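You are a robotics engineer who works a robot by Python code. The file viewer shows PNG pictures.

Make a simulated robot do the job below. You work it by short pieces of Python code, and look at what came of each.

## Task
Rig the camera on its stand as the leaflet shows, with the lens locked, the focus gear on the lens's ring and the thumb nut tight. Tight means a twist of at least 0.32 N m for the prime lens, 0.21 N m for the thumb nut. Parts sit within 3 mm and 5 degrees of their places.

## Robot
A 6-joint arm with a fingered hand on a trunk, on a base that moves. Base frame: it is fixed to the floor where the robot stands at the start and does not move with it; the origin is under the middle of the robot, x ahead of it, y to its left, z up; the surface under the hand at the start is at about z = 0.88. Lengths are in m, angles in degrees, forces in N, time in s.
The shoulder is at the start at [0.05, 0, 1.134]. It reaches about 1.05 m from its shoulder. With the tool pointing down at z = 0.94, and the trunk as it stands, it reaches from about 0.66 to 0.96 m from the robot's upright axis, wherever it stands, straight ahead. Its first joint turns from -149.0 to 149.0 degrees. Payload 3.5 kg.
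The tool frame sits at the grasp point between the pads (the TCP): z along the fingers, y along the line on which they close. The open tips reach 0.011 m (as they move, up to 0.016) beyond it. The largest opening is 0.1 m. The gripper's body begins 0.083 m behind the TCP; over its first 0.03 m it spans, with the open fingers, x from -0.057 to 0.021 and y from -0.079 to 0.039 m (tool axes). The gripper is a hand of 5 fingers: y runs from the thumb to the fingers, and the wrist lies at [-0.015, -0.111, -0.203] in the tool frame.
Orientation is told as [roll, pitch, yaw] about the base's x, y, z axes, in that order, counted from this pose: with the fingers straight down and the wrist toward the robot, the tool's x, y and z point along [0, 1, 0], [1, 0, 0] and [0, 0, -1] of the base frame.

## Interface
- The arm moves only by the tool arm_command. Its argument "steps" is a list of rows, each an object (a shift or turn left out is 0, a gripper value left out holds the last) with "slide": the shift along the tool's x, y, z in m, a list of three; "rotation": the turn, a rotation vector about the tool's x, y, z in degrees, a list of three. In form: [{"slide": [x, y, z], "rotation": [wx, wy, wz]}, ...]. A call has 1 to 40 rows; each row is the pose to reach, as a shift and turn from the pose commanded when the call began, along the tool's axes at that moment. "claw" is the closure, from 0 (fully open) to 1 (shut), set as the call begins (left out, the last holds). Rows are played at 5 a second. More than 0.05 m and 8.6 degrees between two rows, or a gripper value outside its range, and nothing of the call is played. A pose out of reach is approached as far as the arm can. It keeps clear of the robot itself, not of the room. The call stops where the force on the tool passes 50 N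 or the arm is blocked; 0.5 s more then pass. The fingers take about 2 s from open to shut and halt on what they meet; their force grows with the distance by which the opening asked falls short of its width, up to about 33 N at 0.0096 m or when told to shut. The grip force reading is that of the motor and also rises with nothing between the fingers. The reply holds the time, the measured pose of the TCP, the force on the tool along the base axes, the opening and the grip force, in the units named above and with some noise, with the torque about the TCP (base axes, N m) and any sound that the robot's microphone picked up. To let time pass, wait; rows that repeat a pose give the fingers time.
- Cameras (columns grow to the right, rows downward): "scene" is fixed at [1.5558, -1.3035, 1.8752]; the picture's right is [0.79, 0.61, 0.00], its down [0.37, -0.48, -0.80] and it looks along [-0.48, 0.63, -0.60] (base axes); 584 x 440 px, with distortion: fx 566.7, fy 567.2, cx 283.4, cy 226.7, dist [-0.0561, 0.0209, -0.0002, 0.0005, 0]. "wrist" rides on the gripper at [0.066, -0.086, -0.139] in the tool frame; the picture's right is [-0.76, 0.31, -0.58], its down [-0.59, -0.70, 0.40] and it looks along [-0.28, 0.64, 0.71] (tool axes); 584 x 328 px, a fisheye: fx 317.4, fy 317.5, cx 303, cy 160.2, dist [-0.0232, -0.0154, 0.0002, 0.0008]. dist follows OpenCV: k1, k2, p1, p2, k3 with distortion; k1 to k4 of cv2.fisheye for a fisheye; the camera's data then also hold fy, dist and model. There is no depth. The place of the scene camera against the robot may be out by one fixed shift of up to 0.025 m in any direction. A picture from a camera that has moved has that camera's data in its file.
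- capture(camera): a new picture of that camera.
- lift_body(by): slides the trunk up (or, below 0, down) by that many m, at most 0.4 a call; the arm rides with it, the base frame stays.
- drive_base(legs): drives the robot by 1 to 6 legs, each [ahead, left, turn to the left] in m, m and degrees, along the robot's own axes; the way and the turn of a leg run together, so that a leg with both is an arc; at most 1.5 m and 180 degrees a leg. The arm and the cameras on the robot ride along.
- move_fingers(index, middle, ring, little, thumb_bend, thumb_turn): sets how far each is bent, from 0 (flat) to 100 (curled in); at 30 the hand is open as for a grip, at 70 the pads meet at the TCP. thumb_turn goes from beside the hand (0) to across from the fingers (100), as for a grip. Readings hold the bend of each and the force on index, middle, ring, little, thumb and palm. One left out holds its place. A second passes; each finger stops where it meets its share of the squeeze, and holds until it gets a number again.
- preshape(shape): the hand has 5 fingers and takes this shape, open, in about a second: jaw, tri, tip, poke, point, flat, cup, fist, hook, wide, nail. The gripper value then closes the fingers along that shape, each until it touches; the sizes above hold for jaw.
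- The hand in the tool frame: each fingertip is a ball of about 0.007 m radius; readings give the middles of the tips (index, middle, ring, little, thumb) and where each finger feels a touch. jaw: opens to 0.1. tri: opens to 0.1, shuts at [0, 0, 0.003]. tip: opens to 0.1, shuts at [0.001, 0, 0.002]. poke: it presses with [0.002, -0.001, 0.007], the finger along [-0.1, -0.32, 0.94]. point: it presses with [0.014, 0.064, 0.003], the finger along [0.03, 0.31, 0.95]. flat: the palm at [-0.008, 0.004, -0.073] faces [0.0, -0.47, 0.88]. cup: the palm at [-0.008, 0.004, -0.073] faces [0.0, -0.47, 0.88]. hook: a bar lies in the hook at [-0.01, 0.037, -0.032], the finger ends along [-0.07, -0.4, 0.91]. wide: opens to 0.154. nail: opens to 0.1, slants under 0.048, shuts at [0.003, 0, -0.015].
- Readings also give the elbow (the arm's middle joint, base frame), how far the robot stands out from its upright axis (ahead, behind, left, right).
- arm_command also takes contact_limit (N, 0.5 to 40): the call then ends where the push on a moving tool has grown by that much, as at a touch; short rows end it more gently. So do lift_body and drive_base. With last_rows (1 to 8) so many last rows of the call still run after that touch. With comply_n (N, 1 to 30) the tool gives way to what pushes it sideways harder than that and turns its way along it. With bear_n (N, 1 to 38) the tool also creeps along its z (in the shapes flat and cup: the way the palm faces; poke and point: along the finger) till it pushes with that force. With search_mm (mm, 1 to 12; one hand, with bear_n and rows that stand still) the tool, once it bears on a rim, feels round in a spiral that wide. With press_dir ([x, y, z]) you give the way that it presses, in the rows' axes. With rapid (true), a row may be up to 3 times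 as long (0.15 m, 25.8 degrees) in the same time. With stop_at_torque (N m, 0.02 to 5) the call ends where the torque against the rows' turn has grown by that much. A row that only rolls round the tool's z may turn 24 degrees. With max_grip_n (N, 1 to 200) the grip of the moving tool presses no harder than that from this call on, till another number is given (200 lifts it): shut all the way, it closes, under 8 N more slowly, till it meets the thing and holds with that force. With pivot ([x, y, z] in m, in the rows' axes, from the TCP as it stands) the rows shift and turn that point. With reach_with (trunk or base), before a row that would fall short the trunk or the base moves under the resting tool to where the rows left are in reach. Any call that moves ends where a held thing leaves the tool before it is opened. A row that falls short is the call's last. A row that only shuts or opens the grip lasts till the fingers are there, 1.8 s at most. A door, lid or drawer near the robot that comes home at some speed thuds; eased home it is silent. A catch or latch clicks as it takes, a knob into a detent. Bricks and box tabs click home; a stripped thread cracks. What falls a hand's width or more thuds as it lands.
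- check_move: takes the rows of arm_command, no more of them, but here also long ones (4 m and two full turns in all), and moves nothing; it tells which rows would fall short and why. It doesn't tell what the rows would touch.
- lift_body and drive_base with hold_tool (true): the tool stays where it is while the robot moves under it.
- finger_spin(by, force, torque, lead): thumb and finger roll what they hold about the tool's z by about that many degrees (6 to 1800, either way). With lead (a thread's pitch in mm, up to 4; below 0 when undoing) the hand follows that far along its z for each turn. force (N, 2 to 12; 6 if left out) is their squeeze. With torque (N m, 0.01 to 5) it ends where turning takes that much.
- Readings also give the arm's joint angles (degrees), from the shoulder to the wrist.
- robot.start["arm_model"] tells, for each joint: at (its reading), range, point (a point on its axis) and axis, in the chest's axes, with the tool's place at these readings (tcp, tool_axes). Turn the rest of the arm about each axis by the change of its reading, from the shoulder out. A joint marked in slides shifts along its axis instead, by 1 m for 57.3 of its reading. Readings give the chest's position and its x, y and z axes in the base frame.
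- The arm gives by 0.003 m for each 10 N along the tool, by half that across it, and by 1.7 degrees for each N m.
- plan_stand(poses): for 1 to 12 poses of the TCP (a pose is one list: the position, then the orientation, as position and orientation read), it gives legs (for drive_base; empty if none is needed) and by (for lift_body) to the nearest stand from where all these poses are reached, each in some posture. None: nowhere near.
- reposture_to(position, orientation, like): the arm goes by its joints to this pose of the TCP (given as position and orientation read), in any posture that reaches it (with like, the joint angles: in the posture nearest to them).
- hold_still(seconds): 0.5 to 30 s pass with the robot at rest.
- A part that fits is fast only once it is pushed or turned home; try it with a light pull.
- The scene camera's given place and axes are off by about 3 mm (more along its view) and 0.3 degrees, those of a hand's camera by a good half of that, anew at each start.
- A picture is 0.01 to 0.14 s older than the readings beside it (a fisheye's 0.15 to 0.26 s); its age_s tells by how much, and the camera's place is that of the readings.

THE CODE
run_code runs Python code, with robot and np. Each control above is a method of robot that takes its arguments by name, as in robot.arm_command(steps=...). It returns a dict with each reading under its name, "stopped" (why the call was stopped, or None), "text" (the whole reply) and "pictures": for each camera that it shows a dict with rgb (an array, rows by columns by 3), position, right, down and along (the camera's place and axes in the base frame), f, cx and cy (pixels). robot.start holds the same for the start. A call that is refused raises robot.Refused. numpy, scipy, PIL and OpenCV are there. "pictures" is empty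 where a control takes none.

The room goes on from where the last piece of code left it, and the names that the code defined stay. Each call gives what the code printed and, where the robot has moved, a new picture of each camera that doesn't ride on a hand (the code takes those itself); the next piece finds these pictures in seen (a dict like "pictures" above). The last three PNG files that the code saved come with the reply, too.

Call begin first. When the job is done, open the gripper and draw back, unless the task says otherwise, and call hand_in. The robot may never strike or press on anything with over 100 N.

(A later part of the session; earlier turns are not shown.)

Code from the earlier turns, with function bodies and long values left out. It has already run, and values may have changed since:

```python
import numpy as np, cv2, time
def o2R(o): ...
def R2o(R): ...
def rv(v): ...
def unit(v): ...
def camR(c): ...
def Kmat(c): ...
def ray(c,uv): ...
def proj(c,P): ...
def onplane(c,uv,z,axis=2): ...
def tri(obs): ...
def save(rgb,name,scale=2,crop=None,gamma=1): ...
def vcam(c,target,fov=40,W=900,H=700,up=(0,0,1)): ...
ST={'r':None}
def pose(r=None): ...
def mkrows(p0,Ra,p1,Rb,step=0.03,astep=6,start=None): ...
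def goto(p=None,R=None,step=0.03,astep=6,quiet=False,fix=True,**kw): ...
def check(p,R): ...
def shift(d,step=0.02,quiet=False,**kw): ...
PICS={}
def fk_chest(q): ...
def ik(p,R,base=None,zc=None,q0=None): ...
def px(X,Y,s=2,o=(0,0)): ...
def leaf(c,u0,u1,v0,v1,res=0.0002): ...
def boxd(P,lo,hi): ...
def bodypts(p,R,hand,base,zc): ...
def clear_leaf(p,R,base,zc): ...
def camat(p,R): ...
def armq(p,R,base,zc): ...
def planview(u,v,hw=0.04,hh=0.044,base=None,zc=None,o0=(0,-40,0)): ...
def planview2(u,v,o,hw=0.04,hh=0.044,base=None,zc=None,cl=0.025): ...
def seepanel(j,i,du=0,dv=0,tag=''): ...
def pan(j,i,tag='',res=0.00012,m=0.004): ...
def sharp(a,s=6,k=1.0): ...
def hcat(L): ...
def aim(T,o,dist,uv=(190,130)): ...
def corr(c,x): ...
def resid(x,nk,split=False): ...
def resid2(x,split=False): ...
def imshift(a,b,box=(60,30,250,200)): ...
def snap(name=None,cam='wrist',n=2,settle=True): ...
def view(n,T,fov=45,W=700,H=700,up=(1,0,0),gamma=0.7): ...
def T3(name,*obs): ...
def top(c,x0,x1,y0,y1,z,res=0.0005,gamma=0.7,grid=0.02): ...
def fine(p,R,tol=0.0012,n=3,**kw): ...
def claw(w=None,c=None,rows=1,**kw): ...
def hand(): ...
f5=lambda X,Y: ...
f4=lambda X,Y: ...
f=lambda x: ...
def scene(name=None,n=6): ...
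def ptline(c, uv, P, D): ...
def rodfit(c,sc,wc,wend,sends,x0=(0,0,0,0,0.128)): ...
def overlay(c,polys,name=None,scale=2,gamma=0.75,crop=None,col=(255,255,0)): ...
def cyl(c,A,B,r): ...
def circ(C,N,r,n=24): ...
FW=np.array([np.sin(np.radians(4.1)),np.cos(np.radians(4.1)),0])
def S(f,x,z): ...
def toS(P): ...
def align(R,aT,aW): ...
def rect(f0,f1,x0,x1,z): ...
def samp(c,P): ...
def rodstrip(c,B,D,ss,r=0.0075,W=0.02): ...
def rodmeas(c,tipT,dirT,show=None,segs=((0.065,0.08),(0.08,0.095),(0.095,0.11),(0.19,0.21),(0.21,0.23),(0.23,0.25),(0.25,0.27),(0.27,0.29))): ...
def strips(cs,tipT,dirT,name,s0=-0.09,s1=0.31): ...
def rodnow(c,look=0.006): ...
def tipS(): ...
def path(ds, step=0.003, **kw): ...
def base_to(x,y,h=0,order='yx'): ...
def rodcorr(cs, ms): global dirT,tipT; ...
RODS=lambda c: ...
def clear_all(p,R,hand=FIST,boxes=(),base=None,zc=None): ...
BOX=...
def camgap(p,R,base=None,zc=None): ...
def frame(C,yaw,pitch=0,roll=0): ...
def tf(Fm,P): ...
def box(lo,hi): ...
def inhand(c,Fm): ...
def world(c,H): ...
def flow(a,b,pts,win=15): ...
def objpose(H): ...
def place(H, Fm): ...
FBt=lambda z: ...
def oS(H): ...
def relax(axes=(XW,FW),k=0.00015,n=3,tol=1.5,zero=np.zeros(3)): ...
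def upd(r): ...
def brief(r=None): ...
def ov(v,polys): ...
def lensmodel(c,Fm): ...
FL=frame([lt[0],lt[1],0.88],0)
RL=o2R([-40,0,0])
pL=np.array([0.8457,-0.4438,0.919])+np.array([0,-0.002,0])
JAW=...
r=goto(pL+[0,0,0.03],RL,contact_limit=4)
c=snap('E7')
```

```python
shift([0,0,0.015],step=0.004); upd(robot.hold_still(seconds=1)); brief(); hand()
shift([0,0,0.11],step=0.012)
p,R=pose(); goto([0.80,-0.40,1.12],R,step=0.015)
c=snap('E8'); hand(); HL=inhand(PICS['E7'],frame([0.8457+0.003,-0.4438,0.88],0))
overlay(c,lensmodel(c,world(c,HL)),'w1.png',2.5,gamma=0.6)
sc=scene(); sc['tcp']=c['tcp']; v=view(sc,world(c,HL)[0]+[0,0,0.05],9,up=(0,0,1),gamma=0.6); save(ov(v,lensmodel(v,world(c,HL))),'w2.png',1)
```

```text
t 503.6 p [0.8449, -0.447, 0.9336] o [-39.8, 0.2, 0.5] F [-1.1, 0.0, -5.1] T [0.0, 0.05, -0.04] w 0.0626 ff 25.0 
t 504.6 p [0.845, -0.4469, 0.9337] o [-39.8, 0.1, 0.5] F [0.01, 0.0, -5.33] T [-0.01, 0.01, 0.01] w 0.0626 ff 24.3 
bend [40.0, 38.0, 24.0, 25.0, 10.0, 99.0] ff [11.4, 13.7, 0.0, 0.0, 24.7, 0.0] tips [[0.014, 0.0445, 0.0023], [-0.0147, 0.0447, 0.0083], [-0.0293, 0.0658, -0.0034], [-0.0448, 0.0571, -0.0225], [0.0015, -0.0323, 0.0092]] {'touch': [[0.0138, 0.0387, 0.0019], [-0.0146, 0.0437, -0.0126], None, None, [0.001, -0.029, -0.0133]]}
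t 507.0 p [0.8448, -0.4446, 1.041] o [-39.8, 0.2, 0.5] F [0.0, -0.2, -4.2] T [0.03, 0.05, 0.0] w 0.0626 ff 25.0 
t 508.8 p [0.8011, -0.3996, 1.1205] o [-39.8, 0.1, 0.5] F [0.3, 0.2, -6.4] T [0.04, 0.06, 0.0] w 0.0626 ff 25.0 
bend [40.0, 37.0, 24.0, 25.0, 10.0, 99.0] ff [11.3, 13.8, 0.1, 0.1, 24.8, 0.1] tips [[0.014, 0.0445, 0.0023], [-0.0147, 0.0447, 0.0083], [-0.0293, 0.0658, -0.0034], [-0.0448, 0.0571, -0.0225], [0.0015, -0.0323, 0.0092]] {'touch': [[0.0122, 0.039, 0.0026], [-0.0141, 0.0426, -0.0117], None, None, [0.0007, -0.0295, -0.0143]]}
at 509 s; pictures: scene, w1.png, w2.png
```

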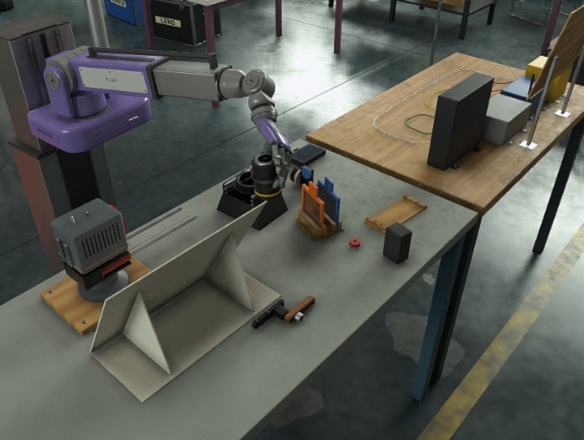

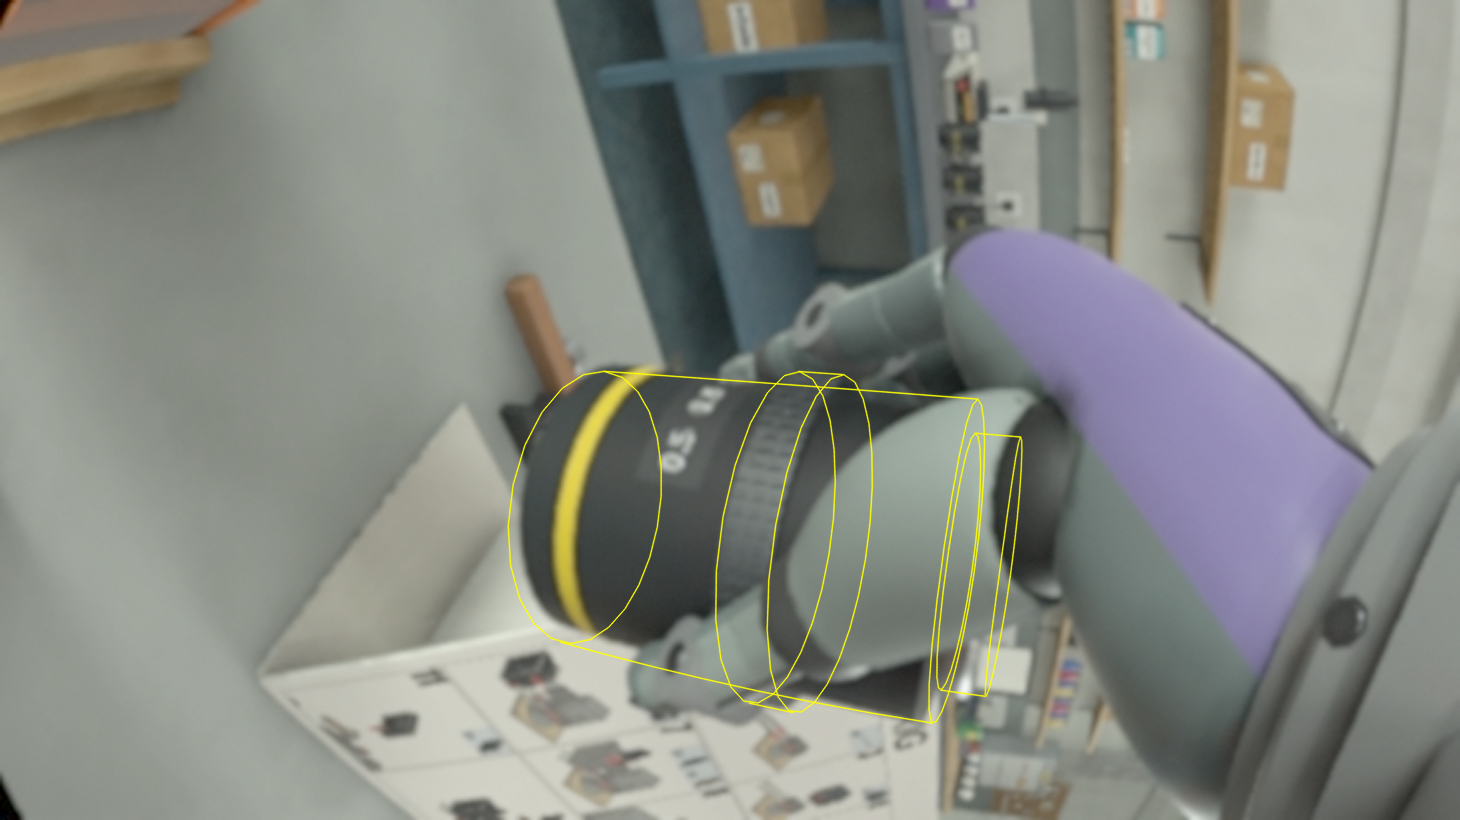

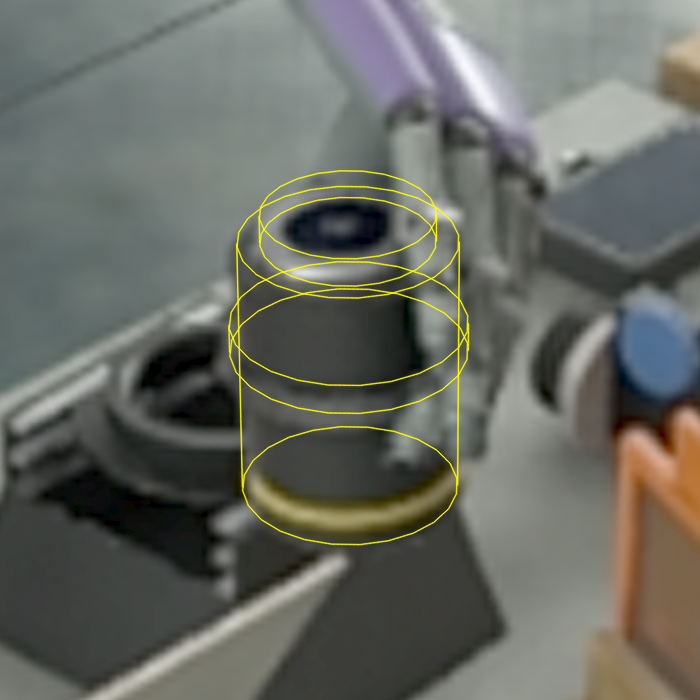

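```python
def adjust(c,H,rot=(0,0,0),about=None,d=(0,0,0)):
    C,R=world(c,H); about=c['tcp'][0] if about is None else about; M=rv(rot)
    return inhand(c,(about+M@(C-about)+np.array(d),M@R))
HL=adjust(c,HL,(3.5,0,0),d=(0,-0.001,0))
base_to(-0.22,-0.52,order='xy')
def FLt(f,z,x=0,spin=0): return (S(f,x,z),rv([0,0,-4.1])@rv([0,spin,0])@rv([90,0,0]))
p,R=place(HL,FLt(0.278,1.05,spin=-6)); print(p,R2o(R),ik(p,R),camgap(p,R),clear_all(p,R,JAW,BOX))
p2,R2=place(HL,FLt(0.278,1.002,spin=-6)); print(p2,ik(p2,R2),camgap(p2,R2),clear_all(p2,R2,JAW,BOX))
goto([0.59,-0.50,1.12],[0,-3,-2],step=0.01,astep=4)
c=snap('E9'); hand(); overlay(c,lensmodel(c,world(c,HL)),'w1.png',2.5,gamma=0.6)
```

```text
t 512.2 p [0.5994, -0.5447, 1.122] o [-39.8, 0.1, 0.9] F [0.4, 0.4, -6.2] T [0.02, 0.06, -0.02] w 0.0626 ff 24.8 
base [-0.2197, -0.5211, -0.1]
[ 0.579  -0.5227  1.0505] [46.5022 -6.3169 -3.5067] (array([ 13.6,  86.3,   0. ,   8.9,  57. , -54.8, -17.5]), True) 91.1 {'leaf': 0.154, 'table': 0.149, 'batt': 0.501, 'filt': 0.282, 'matte': 0.196, 'mon': 0.78, 'rig': 0.006, 'rods': 0.049}
[ 0.579  -0.5227  1.0025] (array([ 13.6,  82. ,   0. ,   9.1,  59.7, -52.6, -22. ]), True) 90.4 {'leaf': 0.131, 'table': 0.101, 'batt': 0.495, 'filt': 0.281, 'matte': 0.186, 'mon': 0.78, 'rig': -0.005, 'rods': 0.004}
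t 514.6 p [0.5895, -0.4985, 1.1203] o [0.0, -3.0, -2.0] F [0.4, -0.8, -5.2] T [0.08, -0.02, 0.03] w 0.0626 ff 24.7 
bend [40.0, 37.0, 24.0, 25.0, 10.0, 99.0] ff [10.5, 14.1, 0.1, 0.1, 24.6, 0.1] tips [[0.014, 0.0445, 0.0023], [-0.0165, 0.0457, 0.0074], [-0.0293, 0.0658, -0.0034], [-0.0448, 0.0571, -0.0225], [0.0013, -0.0322, 0.0087]] {'touch': [[0.0131, 0.0394, 0.0021], [-0.0132, 0.0435, -0.012], None, None, [0.0008, -0.029, -0.0133]]}
at 515 s; pictures: scene, w1.png
```

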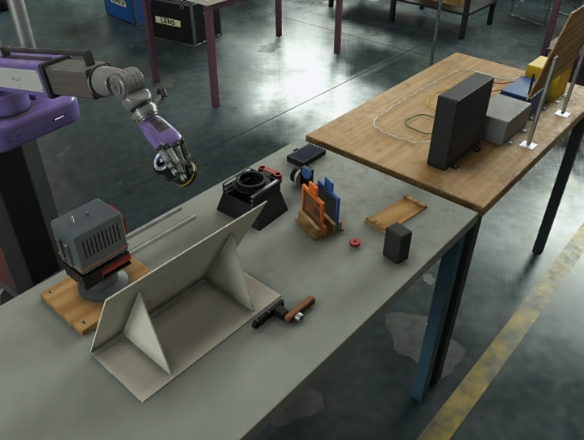

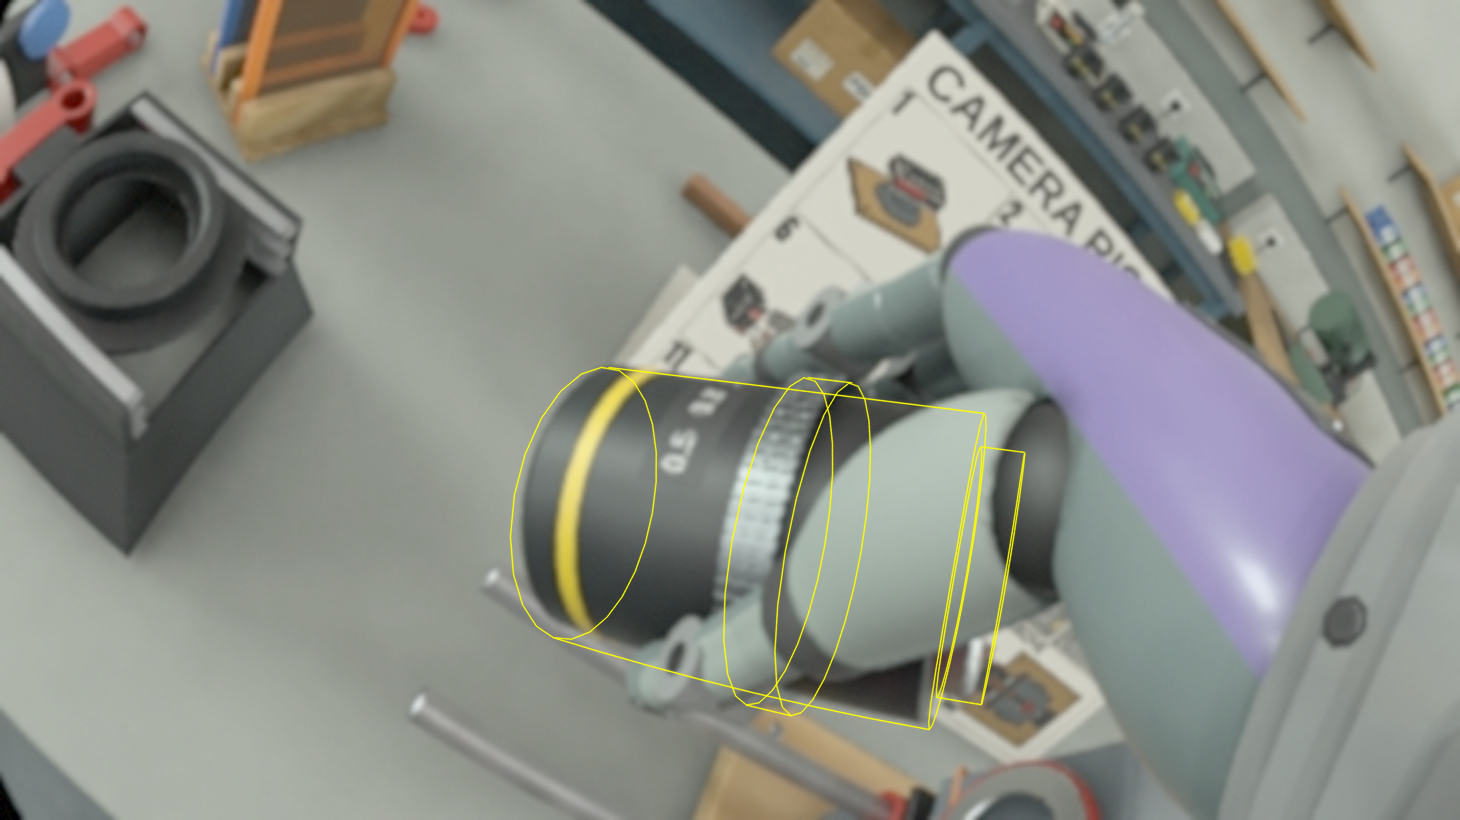

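```python
goto(p+[0,0.01,0.04],R,step=0.01,astep=4)
goto(p+[0,0,-0.02],R,step=0.01,contact_limit=3)
c=snap('E10'); hand(); overlay(c,lensmodel(c,world(c,HL))+RODS(c),'w1.png',2.5,gamma=0.6)
sc=scene(); sc['tcp']=c['tcp']; overlay(sc,lensmodel(sc,world(c,HL)),'w2.png',6,crop=(40,130,230,280))
```

```text
t 518.0 p [0.5798, -0.5136, 1.0886] o [46.7, -6.0, -3.6] F [-0.1, 0.0, -5.9] T [0.09, 0.05, 0.01] w 0.0624 ff 23.7 
t 520.8 p [0.578, -0.5228, 1.0304] o [46.3, -6.2, -3.6] F [0.3, -0.5, -6.0] T [0.04, 0.07, -0.02] w 0.0624 ff 23.7 
bend [40.0, 37.0, 24.0, 25.0, 10.0, 100.0] ff [9.2, 14.5, 0.0, 0.1, 23.7, 0.1] tips [[0.0132, 0.044, 0.003], [-0.0165, 0.0457, 0.0074], [-0.0293, 0.0658, -0.0034], [-0.0448, 0.0571, -0.0225], [-0.0009, -0.0319, 0.0088]] {'touch': [[0.0117, 0.0388, 0.002], [-0.0158, 0.043, -0.0119], None, None, [-0.0005, -0.0292, -0.0126]]}
at 521 s; pictures: scene, w1.png, w2.png
```

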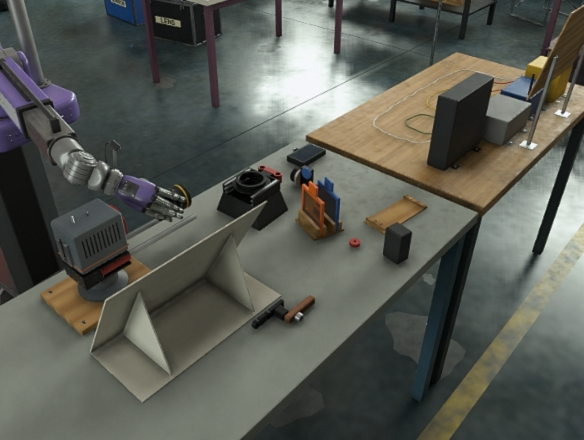

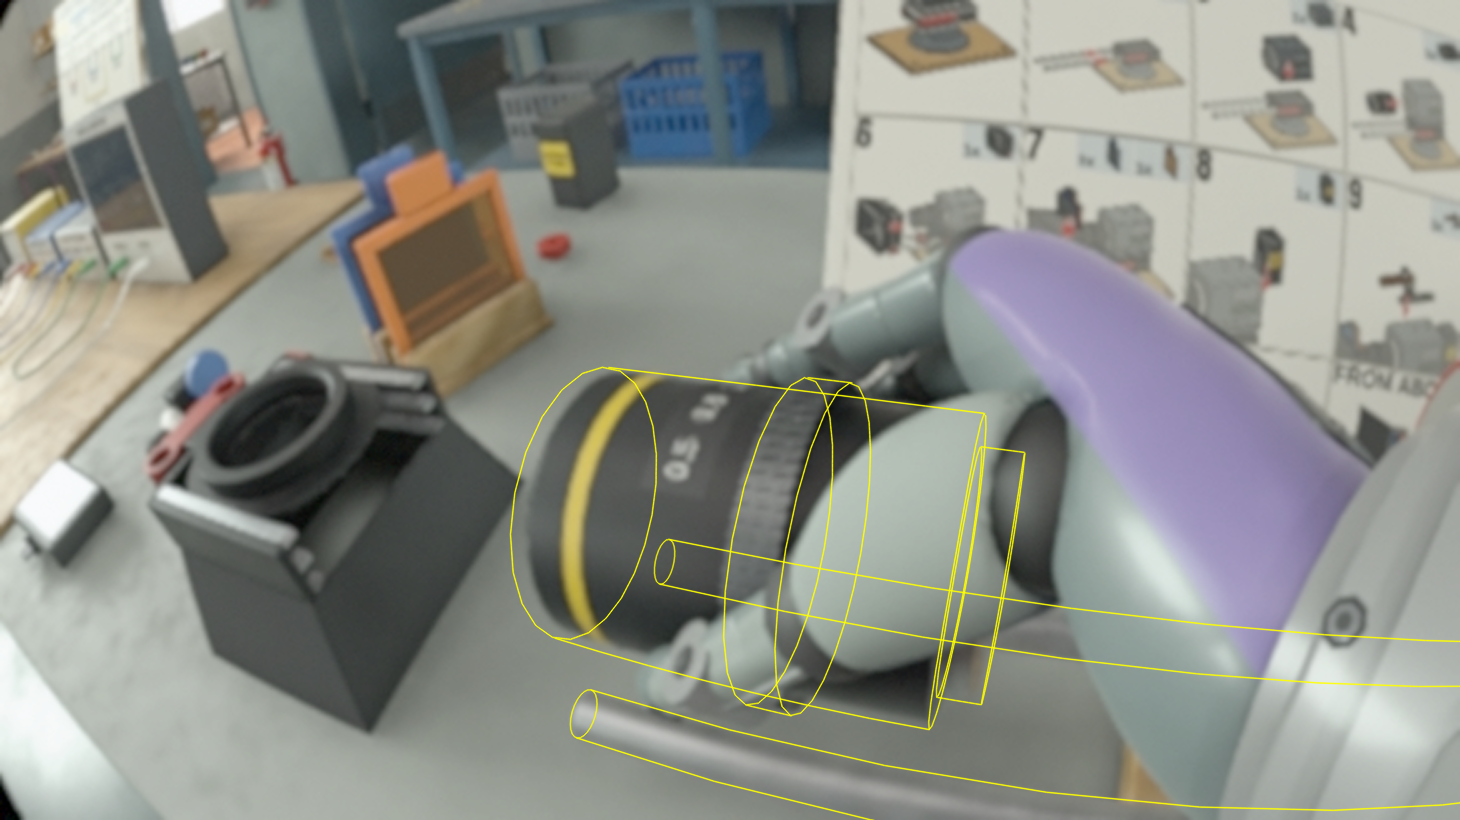

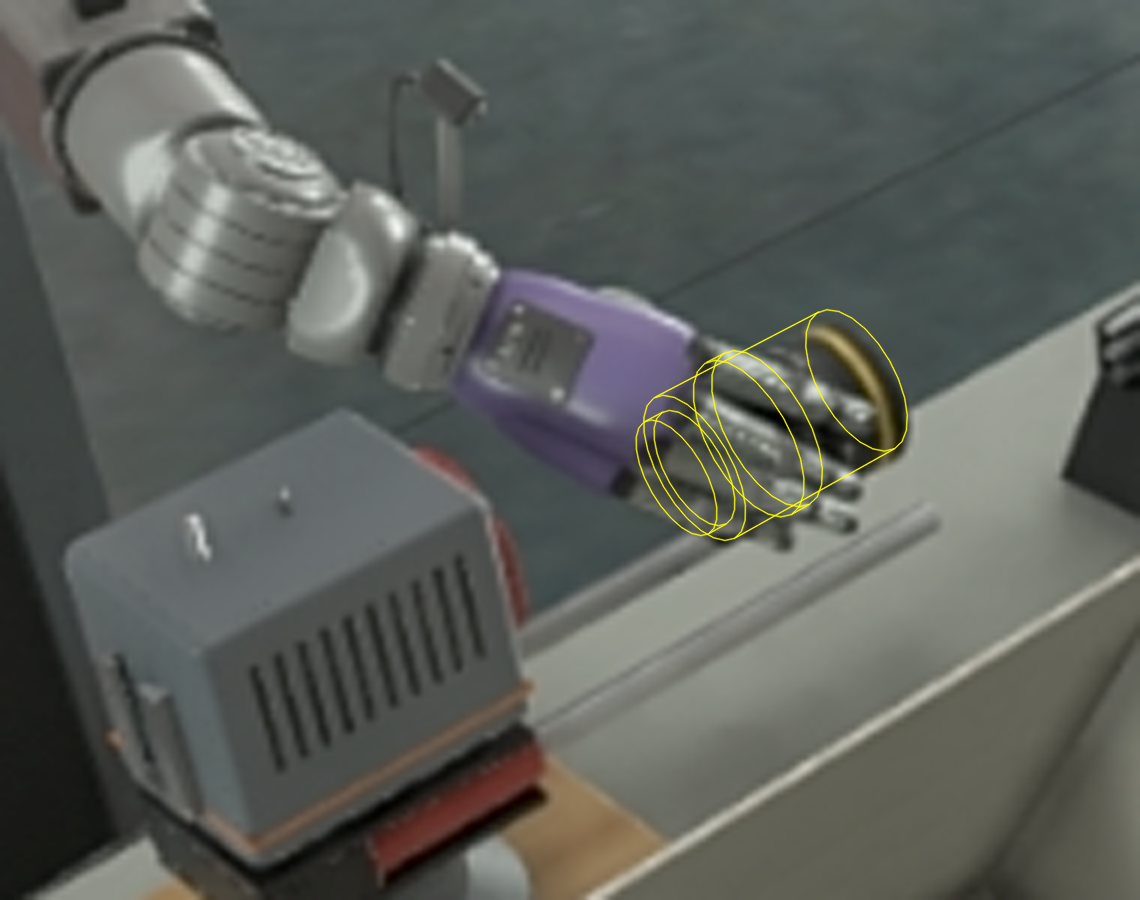

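```python
shift(-FW*0.004+[0,0,-0.018],step=0.004,contact_limit=3)
r=shift([0,0,-0.016],step=0.0015,contact_limit=4.5); upd(robot.hold_still(seconds=0.5)); brief(); hand()
print(toS(objpose(HL)[0]))
```

```text
t 522.8 p [0.5776, -0.5265, 1.0131] o [46.3, -6.2, -3.6] F [-0.8, -0.1, -5.0] T [0.05, 0.03, -0.01] w 0.0624 ff 24.4 
t 525.3 p [0.5769, -0.526, 1.0035] o [46.3, -6.2, -3.6] F [-2.0, -0.2, -2.0] T [0.03, 0.04, 0.0] w 0.0624 ff 24.0 STOP:stopped in row 10: the force on the tool changed by as much as was asked; the commanded pose now lie
t 525.8 p [0.577, -0.5261, 1.0036] o [46.3, -6.2, -3.6] F [-1.64, 0.61, -3.62] T [0.04, 0.03, -0.03] w 0.0624 ff 23.9 
bend [40.0, 37.0, 24.0, 25.0, 10.0, 100.0] ff [9.3, 13.6, 0.0, 0.0, 24.7, 0.0] tips [[0.0132, 0.044, 0.003], [-0.0165, 0.0457, 0.0074], [-0.0293, 0.0658, -0.0034], [-0.0448, 0.0571, -0.0225], [-0.0009, -0.0319, 0.0088]] {'touch': [[0.0119, 0.0387, 0.0023], [-0.0149, 0.0428, -0.012], None, None, [-0.0006, -0.0288, -0.0137]]}
[ 0.2744 -0.0016  1.0029]
at 526 s; pictures: scene
```

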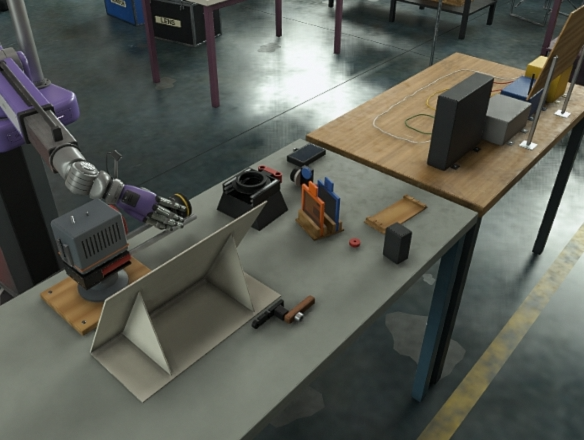

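```python
for i in range(5):
    Fm=np.array(ST['r']['mean force'])
    if Fm[2]>-1.5: break
    shift([np.clip(Fm[0]*0.0008,-0.0015,0.0015),0,-0.0015],quiet=True); upd(robot.hold_still(seconds=0.5)); brief()
print(toS(objpose(HL)[0]))
c=snap('E11'); hand(); overlay(c,lensmodel(c,world(c,HL))+RODS(c),'w1.png',2.5,gamma=0.6)
```

```text
t 526.8 p [0.5767, -0.5258, 1.0013] o [46.3, -6.3, -3.6] F [-1.31, 0.66, -2.18] T [0.03, 0.0, -0.02] w 0.0624 ff 24.1 
t 527.8 p [0.5765, -0.5253, 1.0016] o [46.2, -6.4, -3.6] F [1.25, 1.26, 1.71] T [0.0, -0.04, 0.03] w 0.0623 ff 25.3 
[ 0.2752 -0.0022  1.0008]
bend [40.0, 37.0, 24.0, 25.0, 10.0, 100.0] ff [11.8, 14.2, 0.0, 0.0, 24.0, 0.0] tips [[0.0137, 0.045, 0.0033], [-0.0165, 0.0457, 0.0074], [-0.0293, 0.0658, -0.0034], [-0.0448, 0.0571, -0.0225], [0.0007, -0.0324, 0.0091]] {'touch': [[0.013, 0.0393, 0.0019], [-0.0142, 0.0429, -0.0113], None, None, [-0.0001, -0.0274, -0.0133]]}
at 528 s; pictures: scene, w1.png
```

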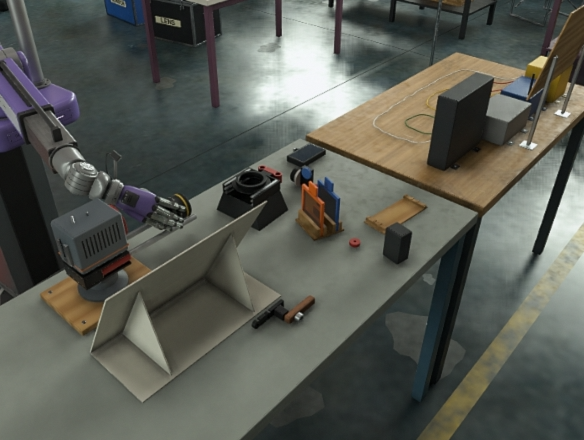

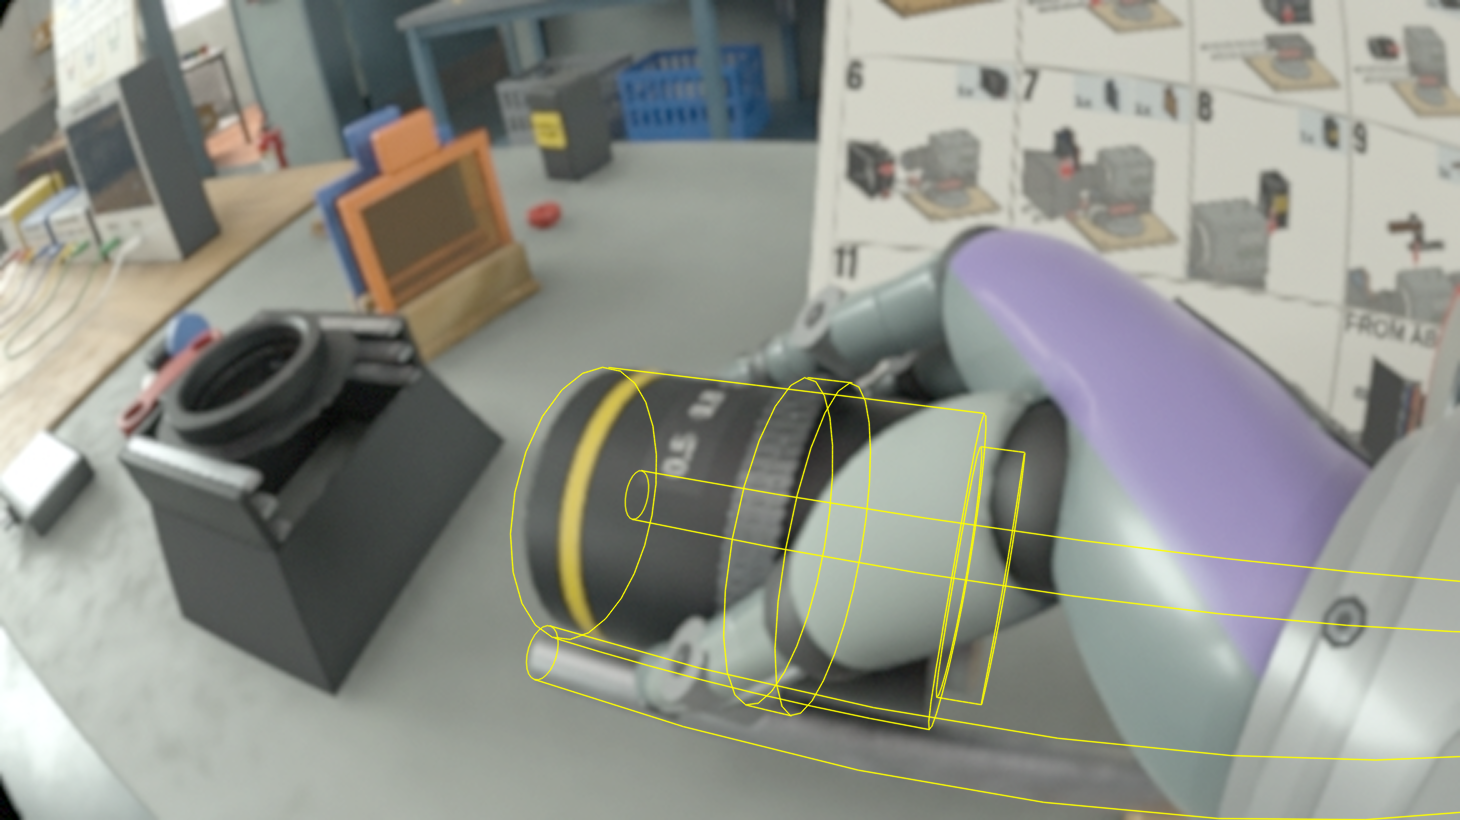

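```python
upd(robot.move_fingers(index=26,middle=26,thumb_bend=5)); brief(); hand()
claw(c=0,rows=2); hand()
sc=scene(); save(sc['rgb'],'w2.png',6,(40,130,230,280),gamma=0.7)
```

```text
t 530.2 p [0.5756, -0.5246, 0.999] o [46.3, -6.3, -3.6] F [0.07, 0.0, 0.43] T [-0.01, -0.03, 0.0] w 0.1119 ff 0.0 
bend [26.0, 26.0, 25.0, 25.0, 5.0, 100.0] ff [0.0, 0.1, 0.1, 0.1, 0.1, 0.0] tips [[0.0072, 0.0612, -0.0023], [-0.0113, 0.0639, 0.0014], [-0.028, 0.0645, -0.0029], [-0.0448, 0.0571, -0.0225], [-0.0083, -0.0646, -0.0008]] {}
t 531.0 p [0.577, -0.5262, 1.0014] o [46.2, -6.4, -3.5] F [3.09, -1.64, 0.91] T [-0.06, -0.02, 0.12] w 0.0972 ff 0.1 
bend [32.0, 30.0, 28.0, 30.0, 25.0, 98.0] ff [0.0, 0.0, 6.2, 0.0, 0.0, 0.1] tips [[0.0057, 0.0553, -0.0007], [-0.0112, 0.0568, 0.0027], [-0.0282, 0.0603, -0.0001], [-0.0441, 0.0544, -0.0212], [0.0001, -0.057, 0.0023]] {'touch': [None, None, [-0.029, 0.0379, -0.0384], None, None]}
at 531 s; pictures: scene, w2.png
```

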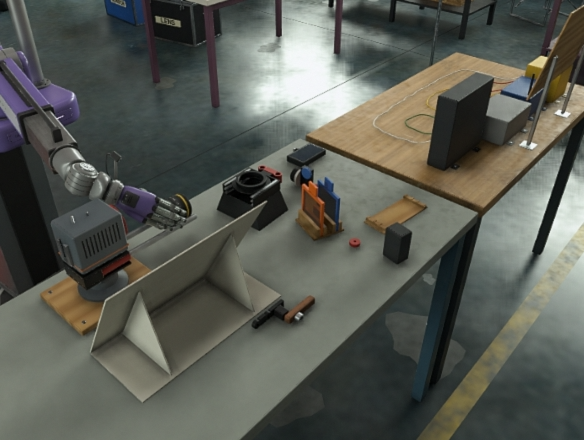

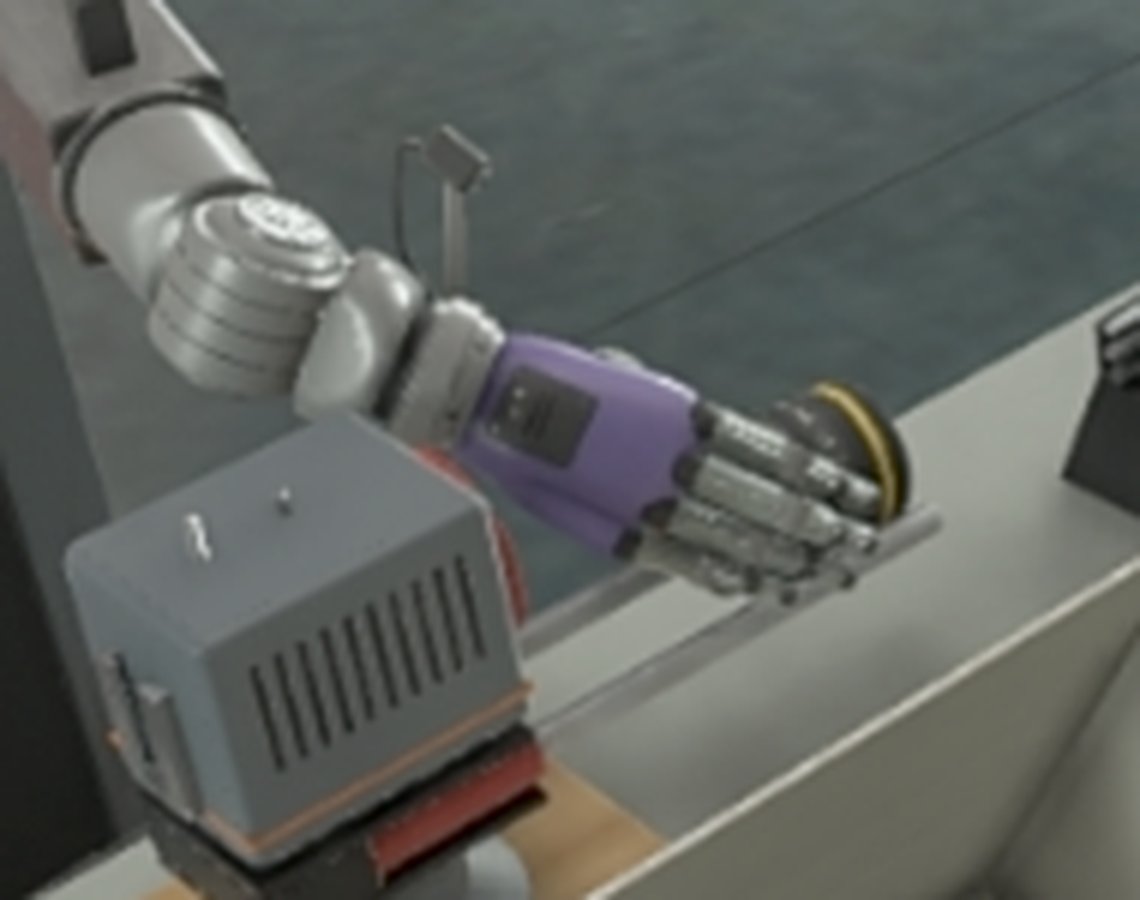

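```python
upd(robot.move_fingers(index=20,middle=20,ring=18,little=18)); brief(); hand()
shift([0.003,0,0.01],step=0.003,contact_limit=3)
shift([0.0,0,0.07],step=0.01,contact_limit=3)
goto([0.585,-0.53,1.09],[0,0,-4.1])
claw(c=0)
c=snap('E12'); FL2=(S(0.275,0,0.9985),rv([0,0,-4.1])@rv([85.5,0,0]))
overlay(c,lensmodel(c,FL2)+RODS(c),'w1.png',2.5,gamma=0.6)
sc=scene(); overlay(sc,lensmodel(sc,FL2),'w2.png',8,crop=(110,160,230,260))
```

```text
t 532.0 p [0.5751, -0.5247, 1.0001] o [46.3, -6.3, -3.6] F [1.32, -1.07, 0.47] T [-0.01, -0.01, 0.02] w 0.1128 ff 0.1 
bend [20.0, 20.0, 17.0, 17.0, 6.0, 100.0] ff [0.0, 0.0, 0.0, 0.0, 0.0, 0.0] tips [[0.0079, 0.0691, -0.0057], [-0.0106, 0.0734, -0.0012], [-0.0286, 0.0731, -0.0079], [-0.0469, 0.062, -0.0273], [-0.0004, -0.0568, 0.0021]] {}
t 533.2 p [0.5777, -0.5265, 1.0111] o [46.2, -6.3, -3.6] F [0.6, -0.1, -0.2] T [0.03, 0.01, 0.02] w 0.1122 ff 0.0 
t 536.4 p [0.5779, -0.5254, 1.0812] o [46.2, -6.3, -3.6] F [0.2, 0.8, 0.5] T [0.0, 0.03, 0.01] w 0.1122 ff 0.1 
t 538.4 p [0.5855, -0.5306, 1.0896] o [0.4, -0.2, -4.2] F [-0.6, 0.0, 0.3] T [0.01, 0.01, -0.03] w 0.1123 ff 0.1 
t 539.2 p [0.5871, -0.5284, 1.0889] o [0.4, -0.2, -4.2] F [-0.03, 0.23, -0.07] T [-0.03, 0.0, 0.03] w 0.0998 ff 0.1
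at 540 s; pictures: scene, w1.png, w2.png
```

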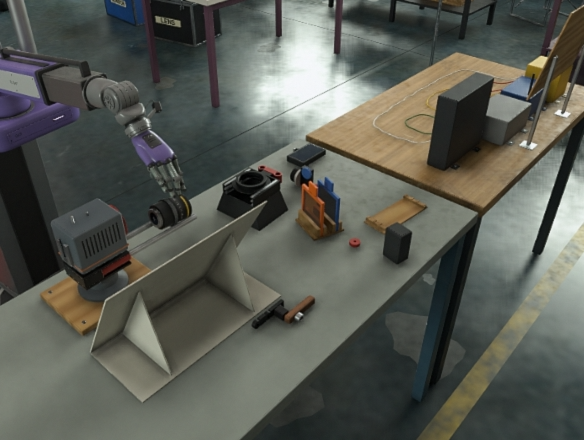

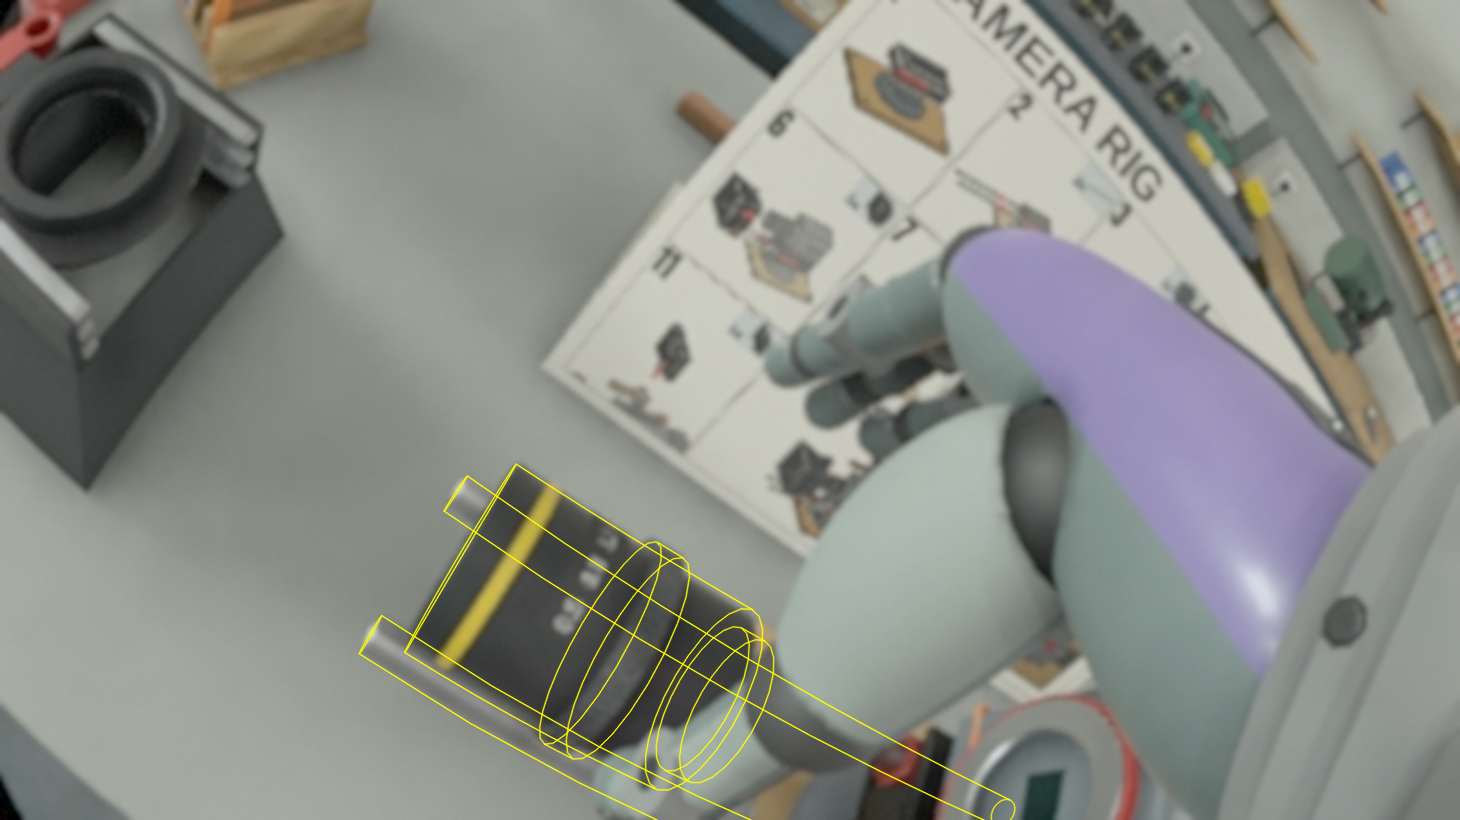

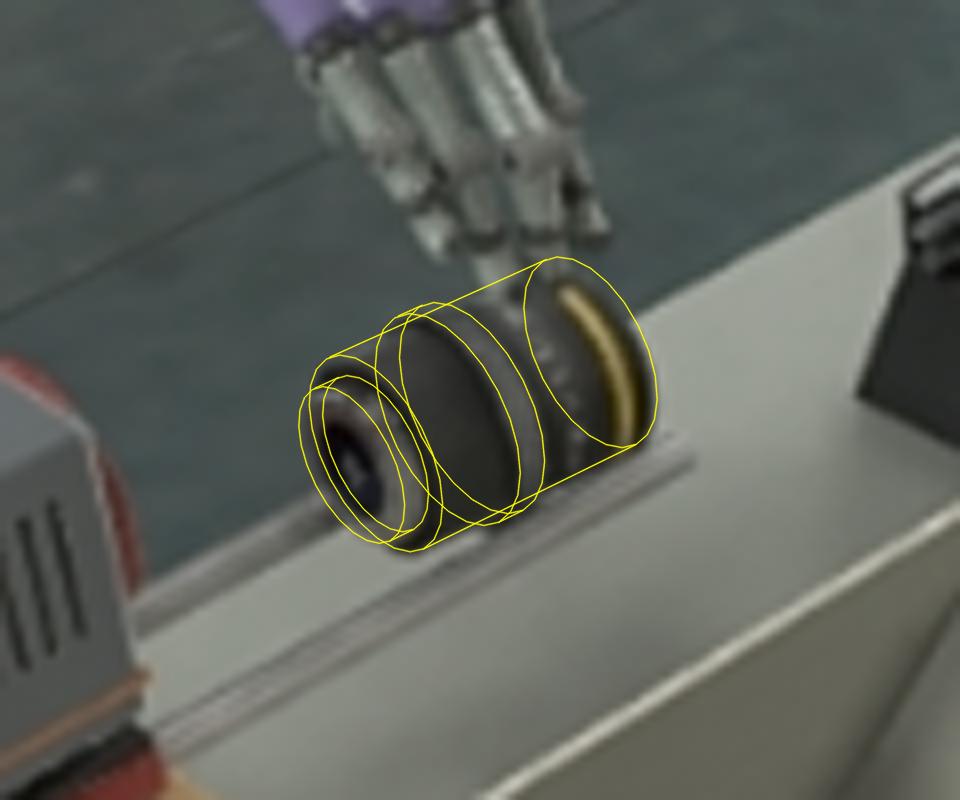

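```python
RL2=rv([0,0,-4.1])@o2R([-11,0,0]); pL2=FL2[0]+FL2[1][:,2]*0.029+[0,0,-0.002]
fine(pL2+[0,0,0.03],RL2,n=1,contact_limit=3)
fine(pL2,RL2,contact_limit=3)
claw(0.082)
claw(c=1,rows=5); hand()
c=snap('E13'); overlay(c,lensmodel(c,FL2)+RODS(c),'w1.png',2.5,gamma=0.6)
shift([0,0,0.02],step=0.004); upd(robot.hold_still(seconds=1)); brief(); hand()
HL=inhand(c,FL2)
c=snap('E14'); overlay(c,lensmodel(c,world(c,HL)),'w2.png',2.5,gamma=0.6)
```

```text
t 542.6 p [0.5821, -0.5186, 1.0281] o [-11.2, 0.1, -3.8] F [-0.4, 0.5, 0.4] T [-0.01, 0.0, 0.05] w 0.0998 ff 0.1 
t 544.3 p [0.5837, -0.5141, 0.9985] o [-10.9, -0.2, -4.3] F [0.2, -0.3, 0.9] T [0.0, -0.01, 0.0] w 0.0998 ff 0.0 
t 546.1 p [0.5837, -0.5144, 0.9986] o [-11.0, -0.1, -4.2] F [0.1, -0.12, 0.03] T [0.01, -0.02, 0.02] w 0.0827 ff 0.1 
t 548.3 p [0.5846, -0.5134, 0.9995] o [-11.0, 0.0, -4.0] F [0.87, 0.38, 0.75] T [0.02, 0.08, 0.09] w 0.0609 ff 33.1 
bend [43.0, 44.0, 42.0, 47.0, 48.0, 100.0] ff [21.1, 8.6, 4.1, 0.0, 31.6, 0.0] tips [[0.005, 0.041, 0.0043], [-0.0106, 0.0395, 0.0043], [-0.028, 0.0429, 0.001], [-0.0437, 0.0372, -0.0136], [0.0, -0.0359, 0.0024]] {'touch': [[0.007, 0.0339, -0.0083], [-0.0119, 0.036, 0.0042], [-0.0285, 0.0366, -0.0002], None, [-0.0004, -0.0318, 0.0029]]}
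t 550.3 p [0.583, -0.5136, 1.0198] o [-11.0, 0.0, -4.2] F [0.0, 0.3, -5.7] T [0.07, 0.0, 0.01] w 0.0595 ff 33.2 
t 551.3 p [0.5831, -0.5137, 1.0193] o [-11.0, 0.0, -4.2] F [0.17, 0.02, -5.37] T [0.12, 0.01, 0.02] w 0.0595 ff 32.4 
bend [43.0, 44.0, 43.0, 47.0, 49.0, 99.0] ff [18.8, 7.7, 4.3, 0.1, 30.8, 0.0] tips [[0.005, 0.041, 0.0043], [-0.0106, 0.0395, 0.0043], [-0.0285, 0.0417, -0.0002], [-0.0437, 0.0372, -0.0136], [0.0001, -0.0356, 0.0029]] {'touch': [[0.0072, 0.0343, -0.0087], [-0.0113, 0.0338, 0.0043], [-0.026, 0.0368, 0.0001], None, [0.0016, -0.0317, 0.0031]]}
at 552 s; pictures: scene, w1.png, w2.png
```

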